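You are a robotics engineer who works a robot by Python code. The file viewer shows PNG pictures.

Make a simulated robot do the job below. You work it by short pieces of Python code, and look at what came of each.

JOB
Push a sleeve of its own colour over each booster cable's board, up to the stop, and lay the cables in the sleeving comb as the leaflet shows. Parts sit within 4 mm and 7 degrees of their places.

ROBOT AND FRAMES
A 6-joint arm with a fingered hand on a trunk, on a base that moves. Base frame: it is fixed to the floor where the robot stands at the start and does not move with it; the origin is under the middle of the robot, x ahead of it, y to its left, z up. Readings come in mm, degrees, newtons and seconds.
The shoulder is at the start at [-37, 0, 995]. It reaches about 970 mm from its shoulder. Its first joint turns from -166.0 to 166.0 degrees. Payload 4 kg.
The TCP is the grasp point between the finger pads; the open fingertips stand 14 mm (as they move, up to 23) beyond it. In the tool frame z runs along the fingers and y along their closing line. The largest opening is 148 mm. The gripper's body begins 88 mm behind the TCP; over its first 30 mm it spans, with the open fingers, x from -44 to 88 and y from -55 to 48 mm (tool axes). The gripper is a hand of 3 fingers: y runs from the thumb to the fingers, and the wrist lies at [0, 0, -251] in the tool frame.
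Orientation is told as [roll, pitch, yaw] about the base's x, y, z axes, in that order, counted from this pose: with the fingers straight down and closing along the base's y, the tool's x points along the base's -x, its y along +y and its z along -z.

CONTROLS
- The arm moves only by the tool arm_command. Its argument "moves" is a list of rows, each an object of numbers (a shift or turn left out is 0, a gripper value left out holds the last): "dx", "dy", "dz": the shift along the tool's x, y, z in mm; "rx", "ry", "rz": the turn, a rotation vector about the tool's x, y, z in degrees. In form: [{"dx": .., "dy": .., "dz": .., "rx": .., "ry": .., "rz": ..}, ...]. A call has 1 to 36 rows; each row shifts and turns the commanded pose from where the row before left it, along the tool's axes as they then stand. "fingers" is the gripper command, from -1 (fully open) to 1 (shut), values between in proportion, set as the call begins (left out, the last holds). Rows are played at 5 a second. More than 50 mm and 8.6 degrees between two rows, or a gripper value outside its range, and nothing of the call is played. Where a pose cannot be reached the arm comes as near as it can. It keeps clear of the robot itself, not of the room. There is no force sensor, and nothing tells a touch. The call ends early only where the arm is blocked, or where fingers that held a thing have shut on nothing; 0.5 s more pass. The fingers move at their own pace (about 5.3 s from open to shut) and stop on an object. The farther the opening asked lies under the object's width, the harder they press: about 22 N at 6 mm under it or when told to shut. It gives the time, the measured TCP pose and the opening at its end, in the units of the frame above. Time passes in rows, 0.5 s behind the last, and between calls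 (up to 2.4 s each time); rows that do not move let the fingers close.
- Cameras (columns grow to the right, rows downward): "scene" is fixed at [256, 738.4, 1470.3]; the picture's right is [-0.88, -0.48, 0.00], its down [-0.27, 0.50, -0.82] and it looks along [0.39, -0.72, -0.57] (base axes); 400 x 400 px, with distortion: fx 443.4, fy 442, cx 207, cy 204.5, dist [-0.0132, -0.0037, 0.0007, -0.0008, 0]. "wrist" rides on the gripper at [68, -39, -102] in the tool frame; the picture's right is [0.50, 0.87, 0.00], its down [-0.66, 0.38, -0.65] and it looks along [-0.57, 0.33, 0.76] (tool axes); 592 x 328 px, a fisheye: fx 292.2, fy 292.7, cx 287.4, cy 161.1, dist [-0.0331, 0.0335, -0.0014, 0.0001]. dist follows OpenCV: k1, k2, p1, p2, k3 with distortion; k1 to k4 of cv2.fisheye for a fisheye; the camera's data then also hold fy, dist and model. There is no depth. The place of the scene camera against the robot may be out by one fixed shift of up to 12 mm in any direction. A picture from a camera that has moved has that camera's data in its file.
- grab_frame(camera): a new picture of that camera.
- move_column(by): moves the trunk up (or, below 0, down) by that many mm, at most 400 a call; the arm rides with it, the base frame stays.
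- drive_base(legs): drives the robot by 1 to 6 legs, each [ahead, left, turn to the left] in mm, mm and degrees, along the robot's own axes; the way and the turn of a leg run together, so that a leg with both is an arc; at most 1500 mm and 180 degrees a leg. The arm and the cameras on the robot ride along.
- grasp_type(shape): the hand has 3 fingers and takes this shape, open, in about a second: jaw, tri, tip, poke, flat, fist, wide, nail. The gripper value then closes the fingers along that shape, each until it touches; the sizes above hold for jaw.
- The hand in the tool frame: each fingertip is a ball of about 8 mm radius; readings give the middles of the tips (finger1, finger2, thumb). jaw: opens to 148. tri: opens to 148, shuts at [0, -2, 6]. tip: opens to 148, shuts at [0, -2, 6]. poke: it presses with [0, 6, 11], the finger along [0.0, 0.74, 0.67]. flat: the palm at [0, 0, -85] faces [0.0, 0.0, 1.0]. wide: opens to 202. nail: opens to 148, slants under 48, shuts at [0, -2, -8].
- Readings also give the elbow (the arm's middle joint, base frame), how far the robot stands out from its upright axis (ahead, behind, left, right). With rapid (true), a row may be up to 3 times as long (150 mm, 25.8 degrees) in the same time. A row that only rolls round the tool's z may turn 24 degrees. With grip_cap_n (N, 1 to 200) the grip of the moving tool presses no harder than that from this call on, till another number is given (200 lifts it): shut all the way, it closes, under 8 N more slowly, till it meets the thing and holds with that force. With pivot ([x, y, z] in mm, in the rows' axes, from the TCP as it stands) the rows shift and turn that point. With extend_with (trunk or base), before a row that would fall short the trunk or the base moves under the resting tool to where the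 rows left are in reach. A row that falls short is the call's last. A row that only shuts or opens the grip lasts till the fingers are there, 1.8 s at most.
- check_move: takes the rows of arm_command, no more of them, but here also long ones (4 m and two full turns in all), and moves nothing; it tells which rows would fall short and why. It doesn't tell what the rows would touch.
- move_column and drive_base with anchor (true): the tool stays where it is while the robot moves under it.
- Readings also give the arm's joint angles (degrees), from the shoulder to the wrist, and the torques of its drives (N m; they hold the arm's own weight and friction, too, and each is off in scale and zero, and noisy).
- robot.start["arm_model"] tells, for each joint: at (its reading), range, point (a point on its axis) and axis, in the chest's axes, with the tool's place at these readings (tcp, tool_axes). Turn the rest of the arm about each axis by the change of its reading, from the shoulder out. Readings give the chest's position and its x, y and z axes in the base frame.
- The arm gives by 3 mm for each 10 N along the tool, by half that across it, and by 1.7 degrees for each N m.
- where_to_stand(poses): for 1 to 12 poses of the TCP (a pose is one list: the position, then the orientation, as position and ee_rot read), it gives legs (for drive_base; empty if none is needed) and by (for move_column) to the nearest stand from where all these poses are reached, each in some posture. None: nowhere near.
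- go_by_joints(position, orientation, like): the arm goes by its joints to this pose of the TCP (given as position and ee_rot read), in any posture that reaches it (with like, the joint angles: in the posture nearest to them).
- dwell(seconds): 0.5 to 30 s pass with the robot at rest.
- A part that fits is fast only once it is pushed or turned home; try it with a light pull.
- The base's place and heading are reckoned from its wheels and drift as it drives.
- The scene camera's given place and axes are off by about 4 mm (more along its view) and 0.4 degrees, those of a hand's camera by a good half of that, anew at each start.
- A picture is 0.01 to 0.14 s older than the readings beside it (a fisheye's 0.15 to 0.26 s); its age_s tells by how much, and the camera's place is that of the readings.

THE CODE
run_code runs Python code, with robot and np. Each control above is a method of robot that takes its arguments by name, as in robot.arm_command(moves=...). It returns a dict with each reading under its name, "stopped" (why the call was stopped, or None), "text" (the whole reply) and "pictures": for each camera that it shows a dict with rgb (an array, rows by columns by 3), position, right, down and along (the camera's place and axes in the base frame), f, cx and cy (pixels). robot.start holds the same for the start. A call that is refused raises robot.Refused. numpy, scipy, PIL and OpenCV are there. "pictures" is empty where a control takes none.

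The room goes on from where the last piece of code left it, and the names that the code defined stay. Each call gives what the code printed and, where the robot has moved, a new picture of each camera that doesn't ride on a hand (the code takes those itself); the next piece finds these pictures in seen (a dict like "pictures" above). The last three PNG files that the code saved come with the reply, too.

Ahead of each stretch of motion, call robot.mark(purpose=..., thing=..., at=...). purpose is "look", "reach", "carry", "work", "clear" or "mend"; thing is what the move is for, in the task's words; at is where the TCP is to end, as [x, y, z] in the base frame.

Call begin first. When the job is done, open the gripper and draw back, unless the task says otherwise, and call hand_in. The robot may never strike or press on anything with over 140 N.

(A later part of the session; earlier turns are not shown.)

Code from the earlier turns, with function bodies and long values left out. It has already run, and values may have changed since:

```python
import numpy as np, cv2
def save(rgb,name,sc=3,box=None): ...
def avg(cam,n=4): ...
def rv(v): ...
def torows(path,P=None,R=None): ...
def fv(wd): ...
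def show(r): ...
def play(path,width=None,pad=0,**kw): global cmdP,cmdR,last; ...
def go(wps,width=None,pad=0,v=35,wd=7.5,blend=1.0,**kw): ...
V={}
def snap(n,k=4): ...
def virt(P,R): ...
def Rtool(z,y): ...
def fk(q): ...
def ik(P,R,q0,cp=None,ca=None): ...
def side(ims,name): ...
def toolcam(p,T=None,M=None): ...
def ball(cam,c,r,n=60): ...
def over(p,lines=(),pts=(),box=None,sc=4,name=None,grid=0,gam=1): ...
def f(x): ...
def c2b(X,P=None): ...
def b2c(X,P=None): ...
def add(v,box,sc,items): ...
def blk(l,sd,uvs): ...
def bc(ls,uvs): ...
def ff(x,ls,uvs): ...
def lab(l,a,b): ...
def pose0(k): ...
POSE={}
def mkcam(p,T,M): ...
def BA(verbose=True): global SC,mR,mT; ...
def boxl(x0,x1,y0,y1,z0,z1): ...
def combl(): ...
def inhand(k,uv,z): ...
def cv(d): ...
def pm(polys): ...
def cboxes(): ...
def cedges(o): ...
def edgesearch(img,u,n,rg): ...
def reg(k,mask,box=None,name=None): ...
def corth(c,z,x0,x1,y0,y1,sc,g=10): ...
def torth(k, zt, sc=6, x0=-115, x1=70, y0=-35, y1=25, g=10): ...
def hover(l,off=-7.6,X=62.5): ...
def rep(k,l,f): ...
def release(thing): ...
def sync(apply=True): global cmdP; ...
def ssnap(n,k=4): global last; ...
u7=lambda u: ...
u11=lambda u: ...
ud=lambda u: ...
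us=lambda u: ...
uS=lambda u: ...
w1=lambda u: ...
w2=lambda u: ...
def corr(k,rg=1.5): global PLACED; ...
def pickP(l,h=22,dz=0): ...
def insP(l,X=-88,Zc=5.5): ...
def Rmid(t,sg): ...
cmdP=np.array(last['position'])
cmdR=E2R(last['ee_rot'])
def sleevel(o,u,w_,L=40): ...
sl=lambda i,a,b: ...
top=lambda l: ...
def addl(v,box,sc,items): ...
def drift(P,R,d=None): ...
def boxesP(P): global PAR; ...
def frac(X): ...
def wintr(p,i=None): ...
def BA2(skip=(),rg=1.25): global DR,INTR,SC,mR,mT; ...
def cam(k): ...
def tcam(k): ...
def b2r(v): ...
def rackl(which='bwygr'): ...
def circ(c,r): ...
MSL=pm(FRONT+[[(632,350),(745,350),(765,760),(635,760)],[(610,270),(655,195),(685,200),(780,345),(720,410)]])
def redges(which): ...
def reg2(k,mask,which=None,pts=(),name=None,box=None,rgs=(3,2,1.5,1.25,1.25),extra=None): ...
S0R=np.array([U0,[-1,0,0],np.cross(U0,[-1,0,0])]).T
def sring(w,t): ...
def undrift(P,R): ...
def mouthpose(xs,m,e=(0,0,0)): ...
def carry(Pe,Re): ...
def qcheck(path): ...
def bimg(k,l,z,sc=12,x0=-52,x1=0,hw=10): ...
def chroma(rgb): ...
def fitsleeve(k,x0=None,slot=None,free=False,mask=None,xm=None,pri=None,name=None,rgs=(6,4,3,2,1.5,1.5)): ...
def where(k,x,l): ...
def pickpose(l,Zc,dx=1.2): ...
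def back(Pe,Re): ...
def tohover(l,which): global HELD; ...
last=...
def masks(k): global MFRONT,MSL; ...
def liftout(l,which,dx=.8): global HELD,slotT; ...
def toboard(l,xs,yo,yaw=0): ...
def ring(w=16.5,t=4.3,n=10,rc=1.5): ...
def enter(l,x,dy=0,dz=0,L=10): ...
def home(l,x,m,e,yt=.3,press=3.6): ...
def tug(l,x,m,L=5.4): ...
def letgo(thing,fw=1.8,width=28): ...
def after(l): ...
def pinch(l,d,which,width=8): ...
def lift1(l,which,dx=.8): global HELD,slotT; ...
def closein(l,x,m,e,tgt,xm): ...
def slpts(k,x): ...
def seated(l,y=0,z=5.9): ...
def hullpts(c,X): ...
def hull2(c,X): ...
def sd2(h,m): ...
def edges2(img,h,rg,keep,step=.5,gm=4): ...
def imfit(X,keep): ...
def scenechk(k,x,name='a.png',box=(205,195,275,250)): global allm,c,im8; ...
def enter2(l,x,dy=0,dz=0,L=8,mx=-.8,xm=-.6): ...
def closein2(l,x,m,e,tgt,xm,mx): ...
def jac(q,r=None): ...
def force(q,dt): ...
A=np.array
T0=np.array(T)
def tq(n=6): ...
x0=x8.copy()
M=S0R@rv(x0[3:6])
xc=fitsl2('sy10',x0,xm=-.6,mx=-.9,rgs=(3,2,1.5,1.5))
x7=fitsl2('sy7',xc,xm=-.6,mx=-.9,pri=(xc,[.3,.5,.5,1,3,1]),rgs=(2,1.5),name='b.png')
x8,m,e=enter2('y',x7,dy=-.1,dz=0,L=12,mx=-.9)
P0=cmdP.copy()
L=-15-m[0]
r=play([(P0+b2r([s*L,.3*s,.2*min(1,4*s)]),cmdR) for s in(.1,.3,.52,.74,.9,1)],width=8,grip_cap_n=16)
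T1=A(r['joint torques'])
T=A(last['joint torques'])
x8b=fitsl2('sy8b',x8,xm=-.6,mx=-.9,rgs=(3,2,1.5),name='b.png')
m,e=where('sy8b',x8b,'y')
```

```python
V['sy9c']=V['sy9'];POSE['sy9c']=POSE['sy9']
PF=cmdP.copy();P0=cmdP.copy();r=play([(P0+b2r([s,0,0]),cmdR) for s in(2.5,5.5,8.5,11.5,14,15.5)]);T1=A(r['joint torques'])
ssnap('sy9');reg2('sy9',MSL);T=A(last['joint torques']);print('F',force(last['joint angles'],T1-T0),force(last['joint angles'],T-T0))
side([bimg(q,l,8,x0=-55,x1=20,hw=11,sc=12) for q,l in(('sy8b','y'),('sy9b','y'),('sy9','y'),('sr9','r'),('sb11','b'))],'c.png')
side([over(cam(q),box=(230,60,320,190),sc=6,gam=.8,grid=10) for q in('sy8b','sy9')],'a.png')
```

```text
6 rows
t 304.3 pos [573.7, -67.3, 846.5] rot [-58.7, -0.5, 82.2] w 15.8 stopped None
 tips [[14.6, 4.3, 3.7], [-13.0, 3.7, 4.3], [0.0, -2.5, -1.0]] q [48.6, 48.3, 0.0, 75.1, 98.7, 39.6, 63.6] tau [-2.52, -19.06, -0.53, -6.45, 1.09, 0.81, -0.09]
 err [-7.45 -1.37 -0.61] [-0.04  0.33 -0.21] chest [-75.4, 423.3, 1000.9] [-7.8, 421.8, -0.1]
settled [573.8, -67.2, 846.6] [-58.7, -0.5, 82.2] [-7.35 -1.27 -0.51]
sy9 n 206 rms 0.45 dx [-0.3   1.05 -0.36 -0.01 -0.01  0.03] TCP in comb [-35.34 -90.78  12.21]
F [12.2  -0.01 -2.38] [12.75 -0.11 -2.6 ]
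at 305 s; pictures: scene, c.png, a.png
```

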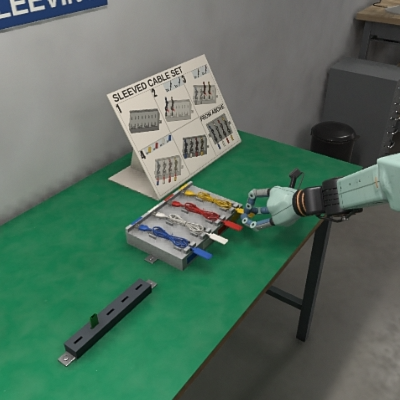

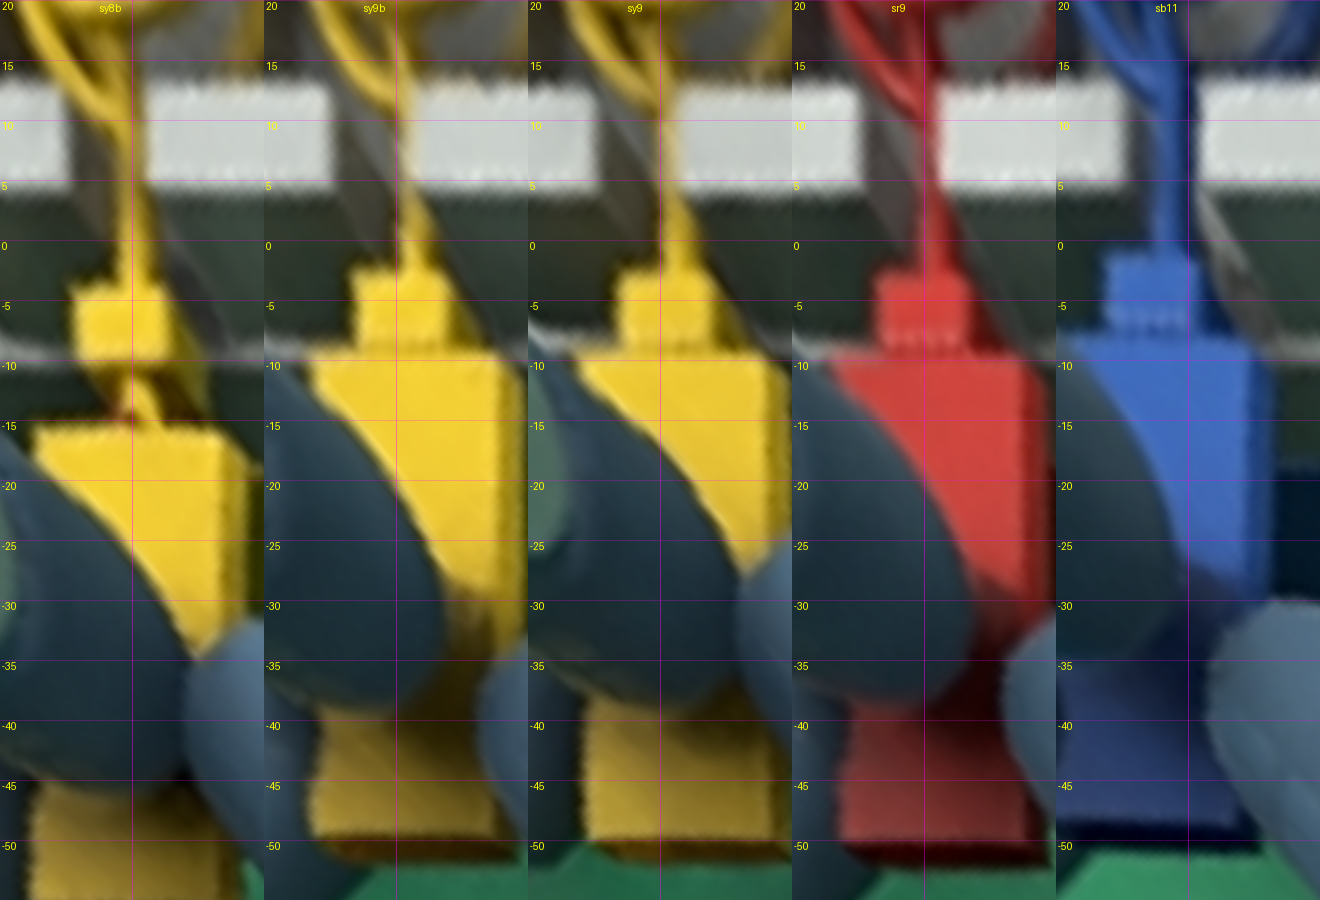

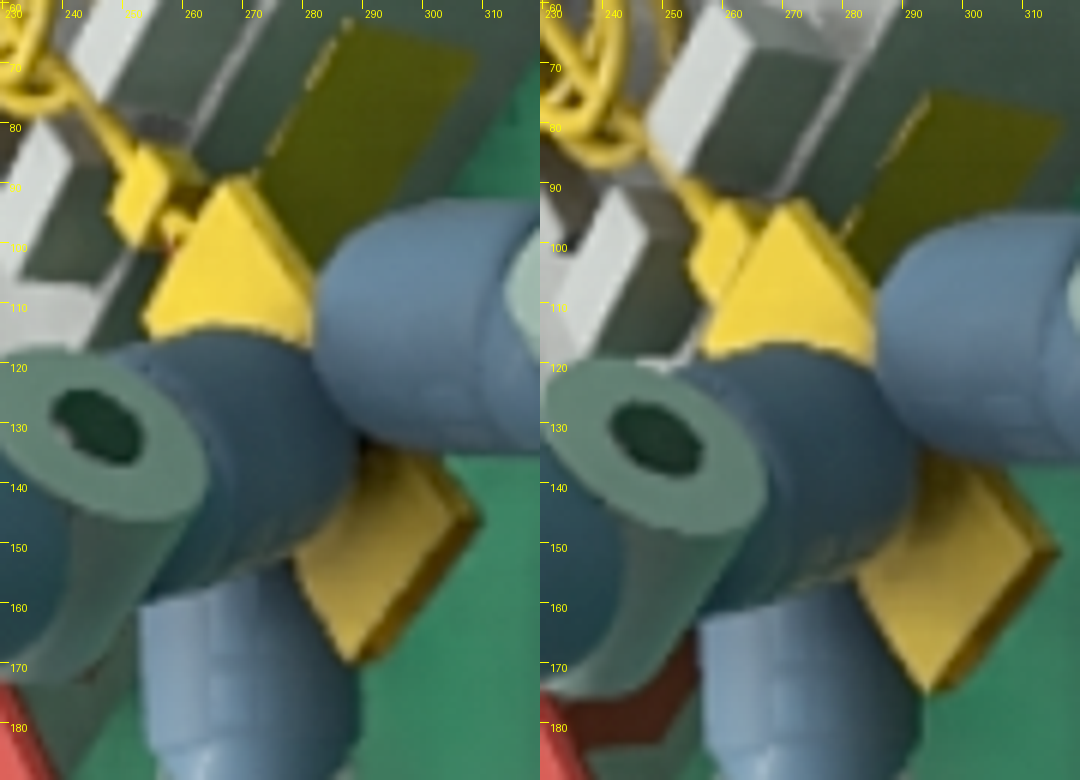

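```python
r=play([(PF+b2r([s,0,0]),cmdR) for s in(12,8,5,3,1.7)]);T1=A(r['joint torques'])
ssnap('sy10');reg2('sy10',MSL);T=A(last['joint torques']);print('F',force(last['joint angles'],T1-T0),force(last['joint angles'],T-T0))
side([bimg(q,l,8,x0=-60,x1=25,hw=11,sc=11) for q,l in(('sy9','y'),('sy10','y'),('sy10b','y'),('sy10a','y'),('sr10','r'))],'c.png')
```

```text
5 rows
t 306.1 pos [567.8, -65.8, 845.9] rot [-58.9, -0.4, 82.4] w 15.6 stopped None
 tips [[13.6, 4.3, 3.9], [-13.0, 3.7, 4.3], [0.0, -4.4, 1.3]] q [49.1, 47.3, 0.0, 77.3, 100.3, 40.4, 61.4] tau [2.52, -18.16, -0.7, -4.44, 0.41, 0.32, -0.01]
 err [ 0.36 -1.44 -1.19] [-0.17  0.15 -0.01] chest [-74.2, 422.9, 1000.9] [-7.7, 421.8, -0.1]
settled [567.8, -65.8, 845.9] [-58.9, -0.4, 82.4] [ 0.36 -1.44 -1.19]
sy10 n 206 rms 0.5 dx [-0.94  1.7   0.47  0.01 -0.04  0.02] TCP in comb [-42.69 -89.45  12.03]
F [-0.05  0.27 -0.16] [ 0.7  -0.18 -0.34]
at 307 s; pictures: scene, c.png
```

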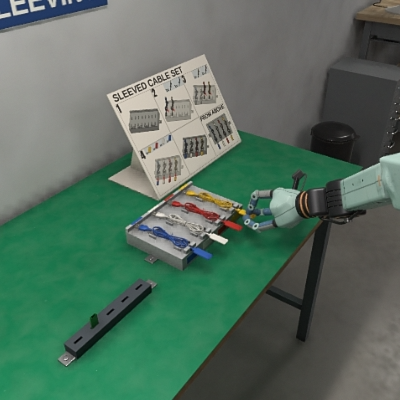

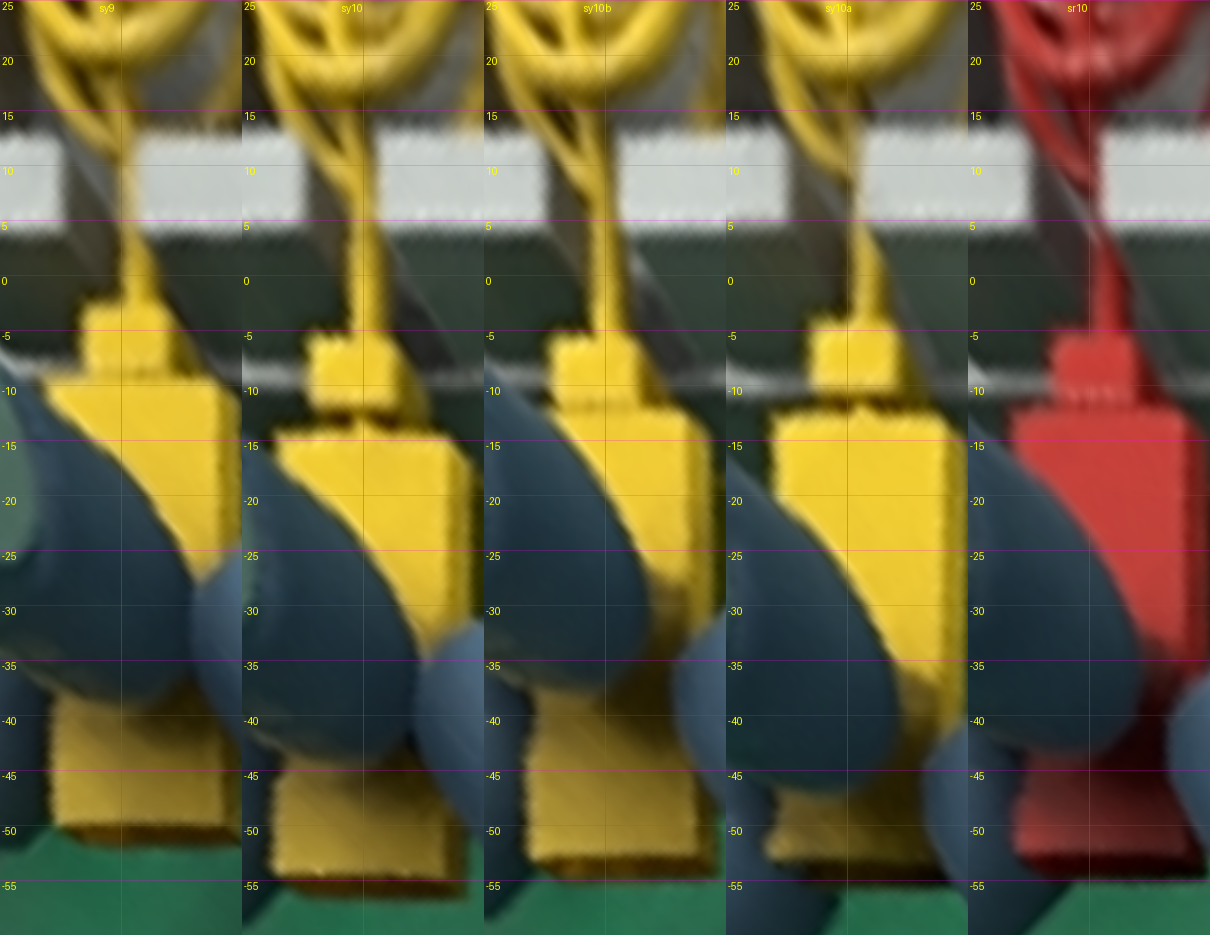

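```python
V['sy10d']=V['sy10'];POSE['sy10d']=POSE['sy10']
robot.mark(purpose='work',thing='yellow sleeve',at=(PF+b2r([7.3,0,0])).round().tolist())
r=play([(PF+b2r([s,0,0]),cmdR) for s in(4,7,10,12.5,12.5,10,7.5)]);T1=A(r['joint torques'])
ssnap('sy10');reg2('sy10',MSL);T=A(last['joint torques']);print('F',force(last['joint angles'],T1-T0),force(last['joint angles'],T-T0))
side([bimg(q,l,8,x0=-60,x1=25,hw=11,sc=11) for q,l in(('sy9','y'),('sy10d','y'),('sy10','y'),('sb14','b'))],'c.png')
```

```text
7 rows
t 308.4 pos [571.7, -66.0, 846.8] rot [-58.9, -0.4, 82.4] w 15.5 stopped None
 tips [[14.3, 4.3, 3.6], [-13.0, 3.7, 4.3], [0.3, -4.2, 1.1]] q [48.8, 47.9, 0.0, 76.1, 99.6, 40.0, 62.4] tau [1.01, -17.31, -0.69, -4.82, 0.5, 0.42, -0.07]
 err [-1.51 -0.98 -0.3 ] [-0.17  0.15 -0.01] chest [-74.4, 422.9, 1000.9] [-7.6, 421.8, -0.1]
settled [571.7, -66.0, 846.9] [-58.9, -0.4, 82.4] [-1.51 -0.98 -0.2 ]
sy10 n 201 rms 0.48 dx [-0.7   0.93 -0.56 -0.01 -0.04  0.02] TCP in comb [-37.62 -89.85  12.13]
F [ 3.39  0.28 -1.49] [ 3.16  0.09 -1.76]
at 309 s; pictures: scene, c.png
```

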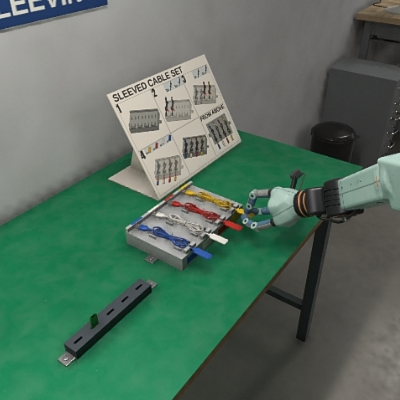

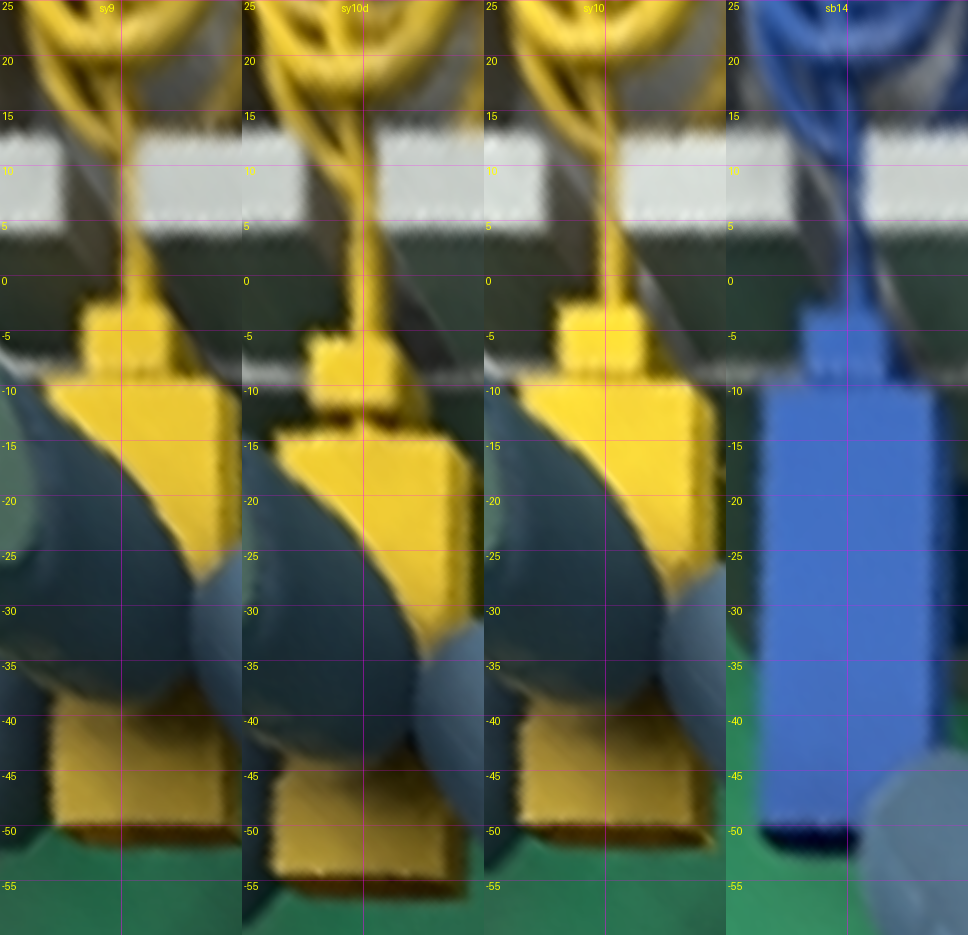

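```python
P0=cmdP.copy();robot.mark(purpose='clear',thing='yellow sleeve',at=(P0+b2r([-22,0,24])).round().tolist())
play([(P0+b2r(d),cmdR) for d in([-.2,0,1.0],[-.3,0,1.7],[-.3,0,2.1],[-.3,0,2.4],[-.3,0,2.7],[-.3,0,3],[-1.2,0,4],[-4,0,7],[-9,0,12],[-16,0,18],[-22,0,24])],width=28)
after('y')
```

```text
11 rows
t 311.4 pos [552.0, -63.0, 870.2] rot [-58.9, -0.4, 82.4] w 29.2 stopped None
 tips [[19.2, 11.2, 6.5], [-19.4, 10.2, 6.2], [1.0, -22.1, 5.2]] q [50.5, 43.6, 0.0, 80.9, 99.2, 41.5, 61.9] tau [2.53, -17.09, -0.72, -4.71, 0.48, 0.32, -0.03]
 err [ 0.68 -0.48 -0.87] [-0.17  0.15 -0.01] chest [-74.4, 423.0, 1000.9] [-7.7, 421.8, -0.1]
settled [552.5, -63.0, 869.9] [-58.9, -0.4, 82.4] [ 1.18 -0.48 -1.17]
sy11 n 194 rms 0.46 dx [-1.23  1.53 -0.5  -0.02 -0.01  0.02] TCP in comb [-58.85 -89.24  35.52]
at 312 s; pictures: scene, w.png, c.png
```

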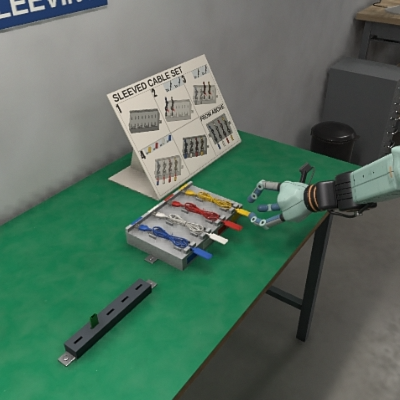

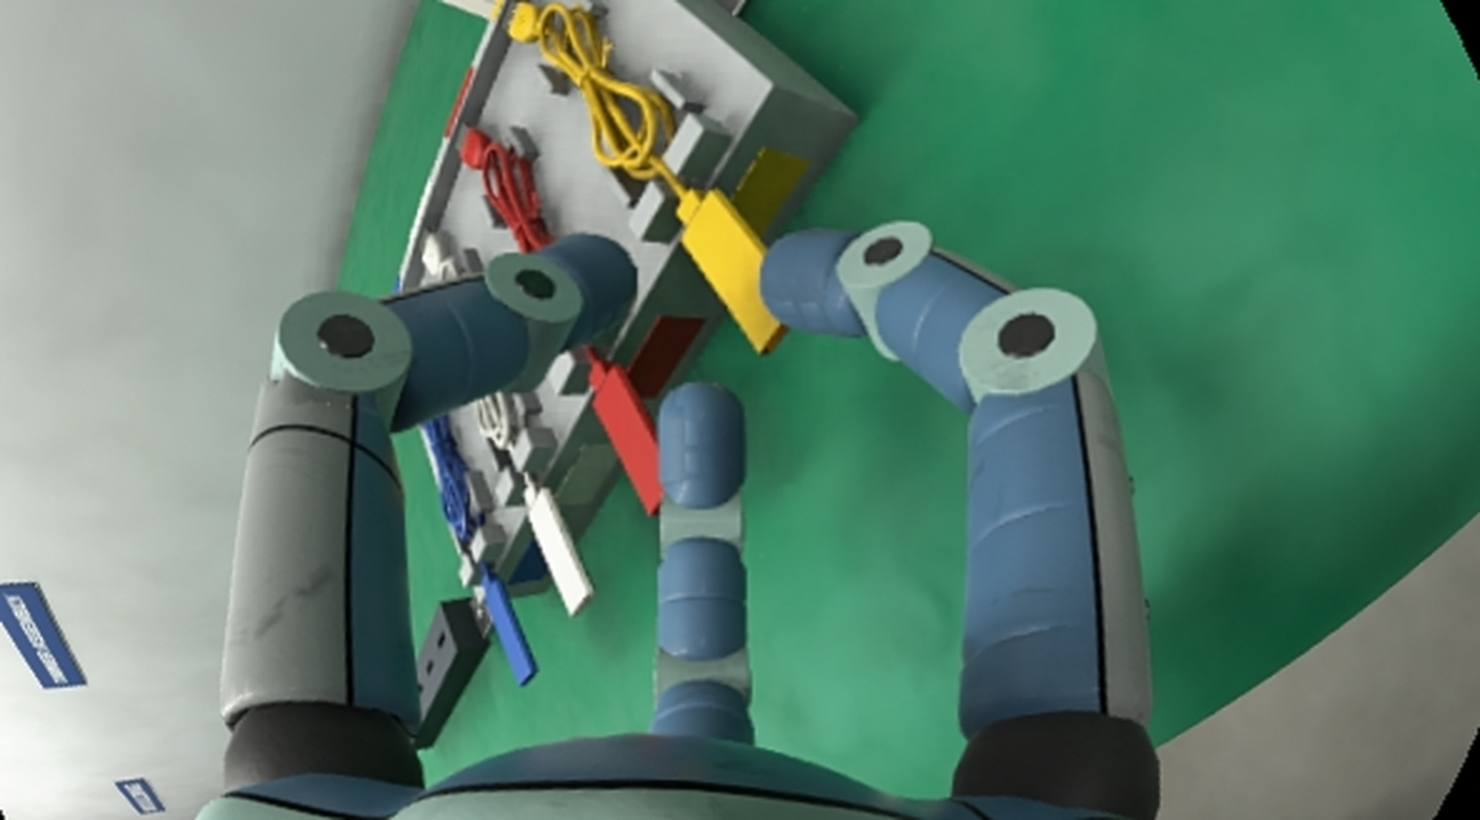

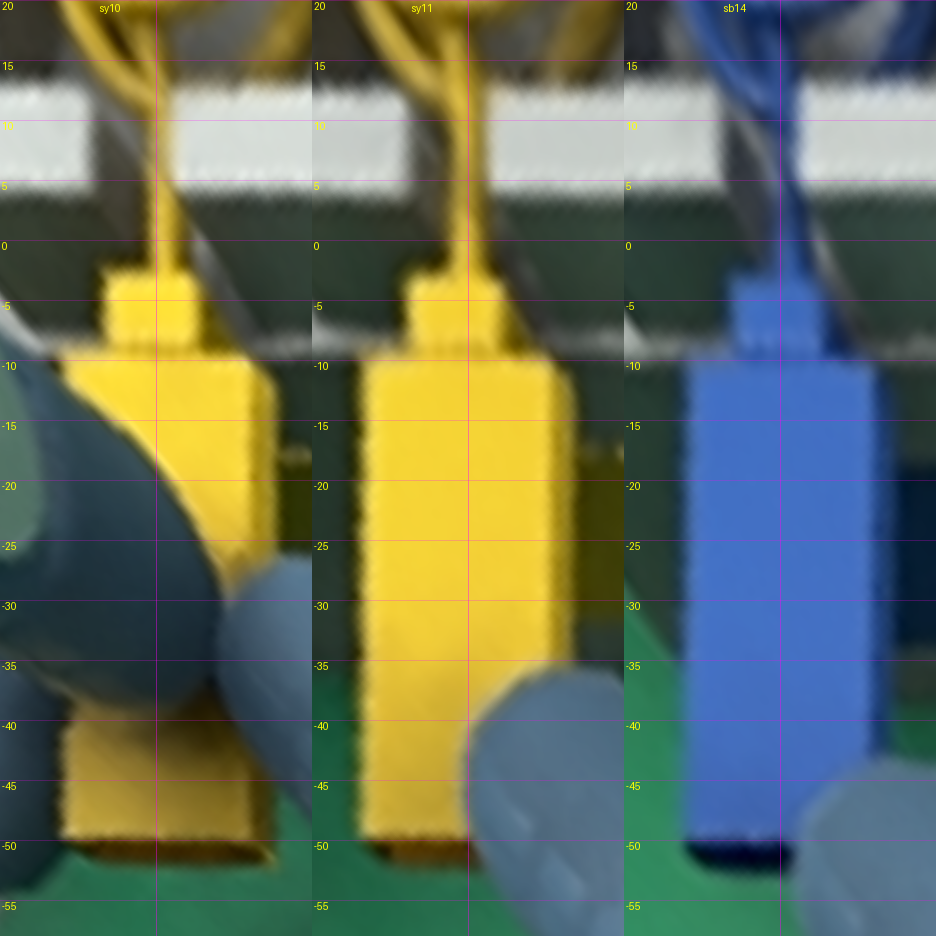

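```python
Pe=cmdP+b2r([-55,0,95]);robot.mark(purpose='clear',thing='sleeving comb',at=Pe.round().tolist())
P0=cmdP.copy();play([(P0+(Pe-P0)*s,cmdR) for s in(.06,.18,.34,.52,.69,.83,.94,1)],fingers=-1)
p=ssnap('sf');p=snap('sf',8);save(p['rgb'],'w.png',2.5)
s=avg('scene',10);c=dict(SC);c['rgb']=s['rgb'];over(c,box=(40,40,290,380),sc=4).save('a.png')
```

```text
8 rows
t 314.0 pos [496.0, -56.8, 965.1] rot [-58.9, -0.4, 82.4] w 147.9 stopped None
 tips [[70.9, 39.8, 5.8], [-72.4, 41.5, 5.4], [-0.6, -82.6, 5.8]] q [56.0, 30.9, 0.0, 88.9, 90.8, 45.7, 69.3] tau [2.34, -15.4, -0.86, -5.1, 0.42, 0.22, -0.01]
 err [-0.56 -0.54 -0.91] [-0.17  0.15 -0.01] chest [-74.2, 422.9, 1000.9] [-7.7, 421.8, -0.1]
settled [496.2, -56.7, 965.1] [-58.9, -0.4, 82.4] [-0.36 -0.44 -0.91]
at 314 s; pictures: scene, w.png, a.png
```

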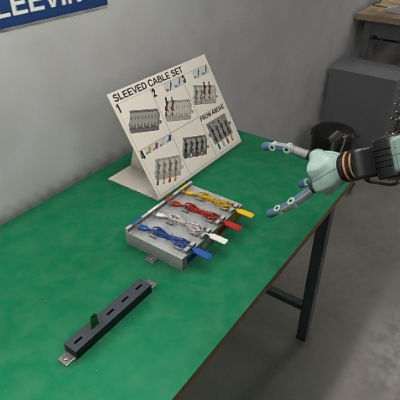

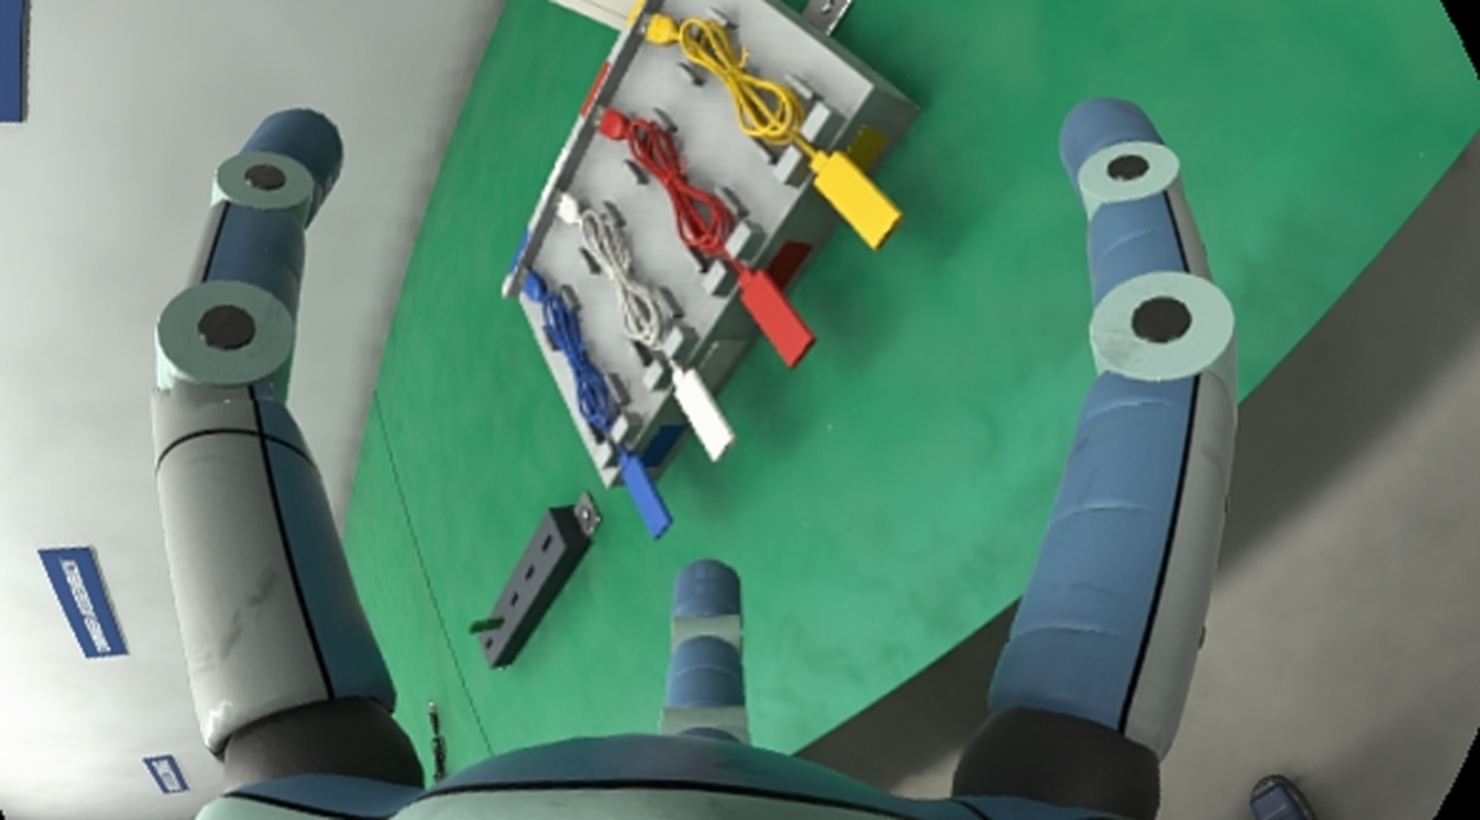

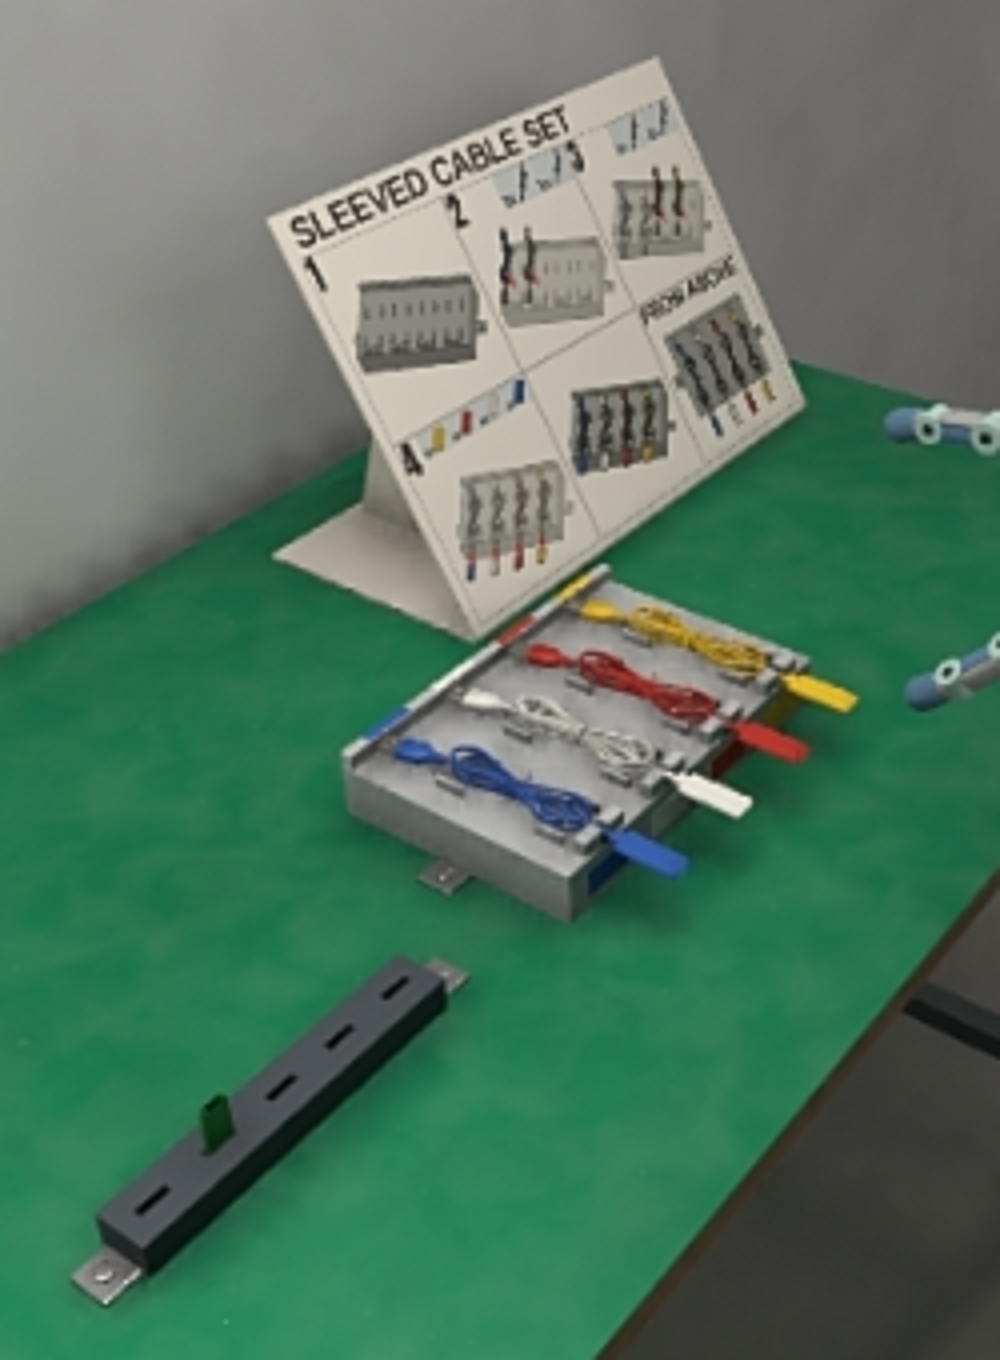

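```python
mk=np.zeros((328,592),np.uint8);mk[:,:160]=1;mk[:,415:]=1;mk[220:]=1
reg2('sf',mk)
side([corth(cam('sf'),8,-62,165,-130,130,3.4,g=10),corth(c,8,-62,165,-130,130,3.4,g=10)],'a.png')
side([bimg('sf',l,8,x0=-58,x1=20,hw=13,sc=10) for l in 'bwry'],'c.png')
side([over(cam('sf'),box=(150,265,205,325),sc=10,gam=.7),over(cam('sy1'),sc=1.8,gam=.7)],'b.png')
```

```text
sf n 408 rms 0.43 dx [-1.09  1.41 -0.11  0.01 -0.    0.02] TCP in comb [-113.78  -88.83  130.57]
at 314 s; pictures: a.png, c.png, b.png
```

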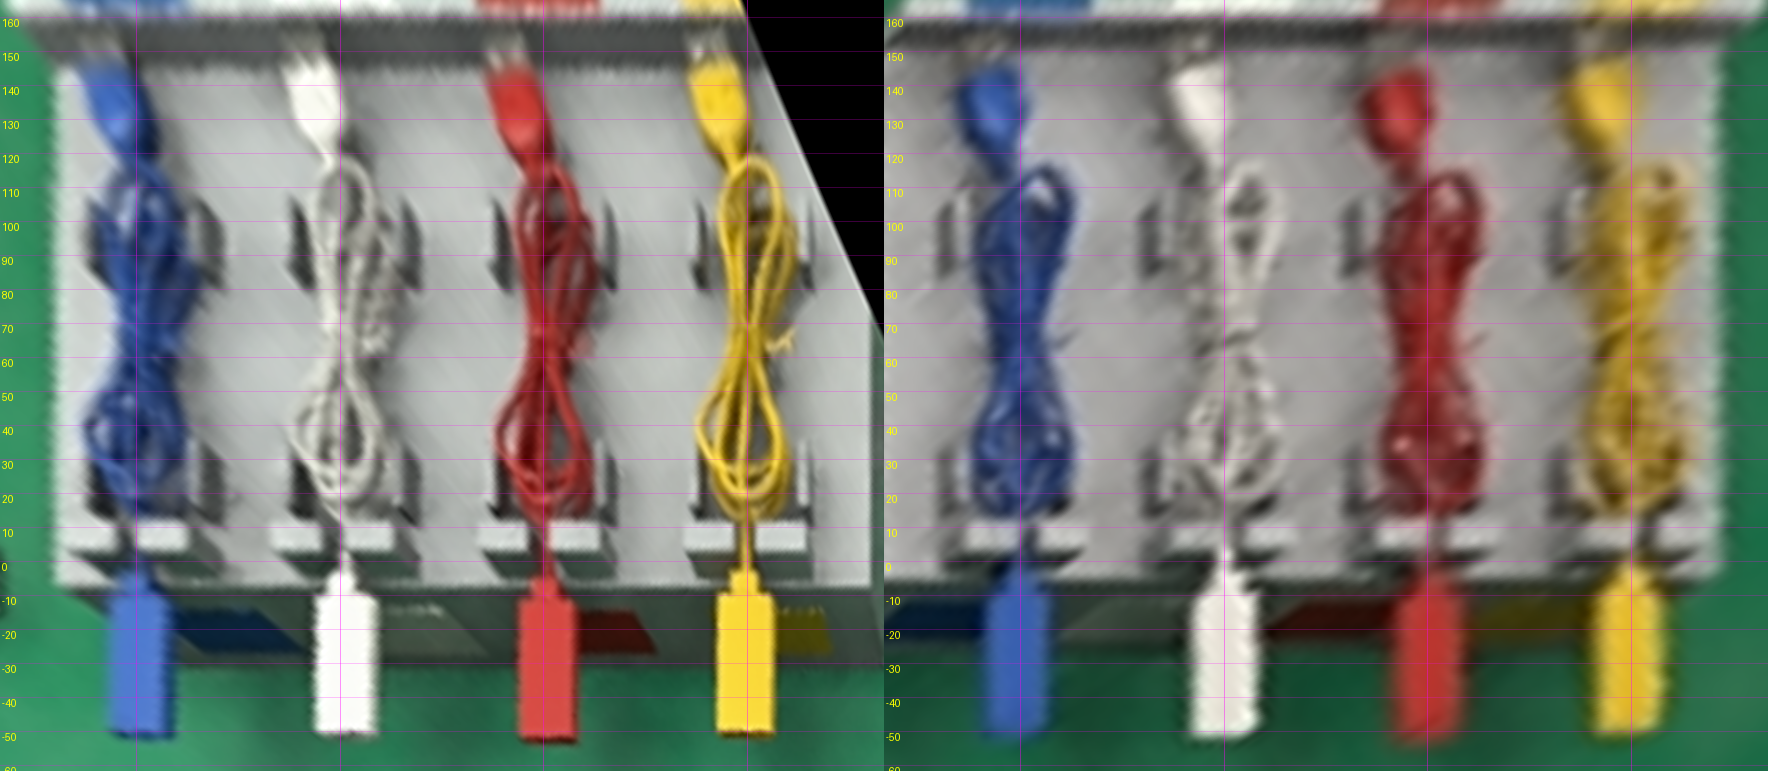

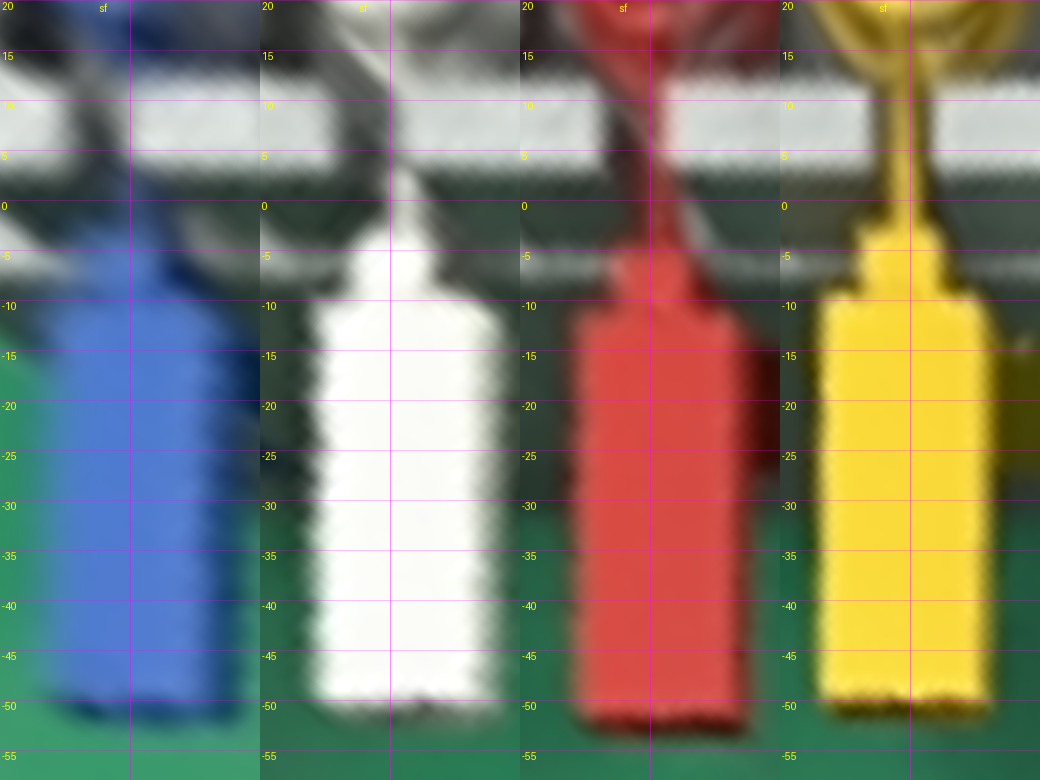

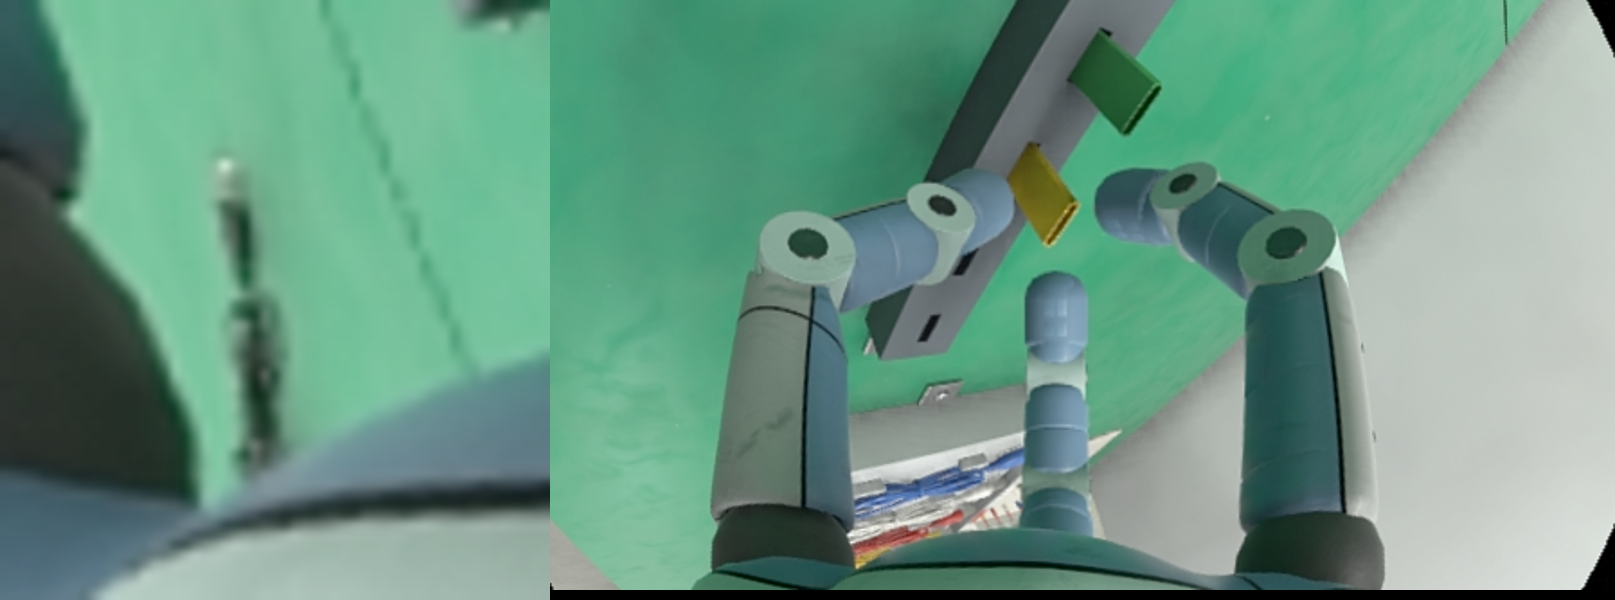

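Request:
hand_in()

```text
Handed in.
```

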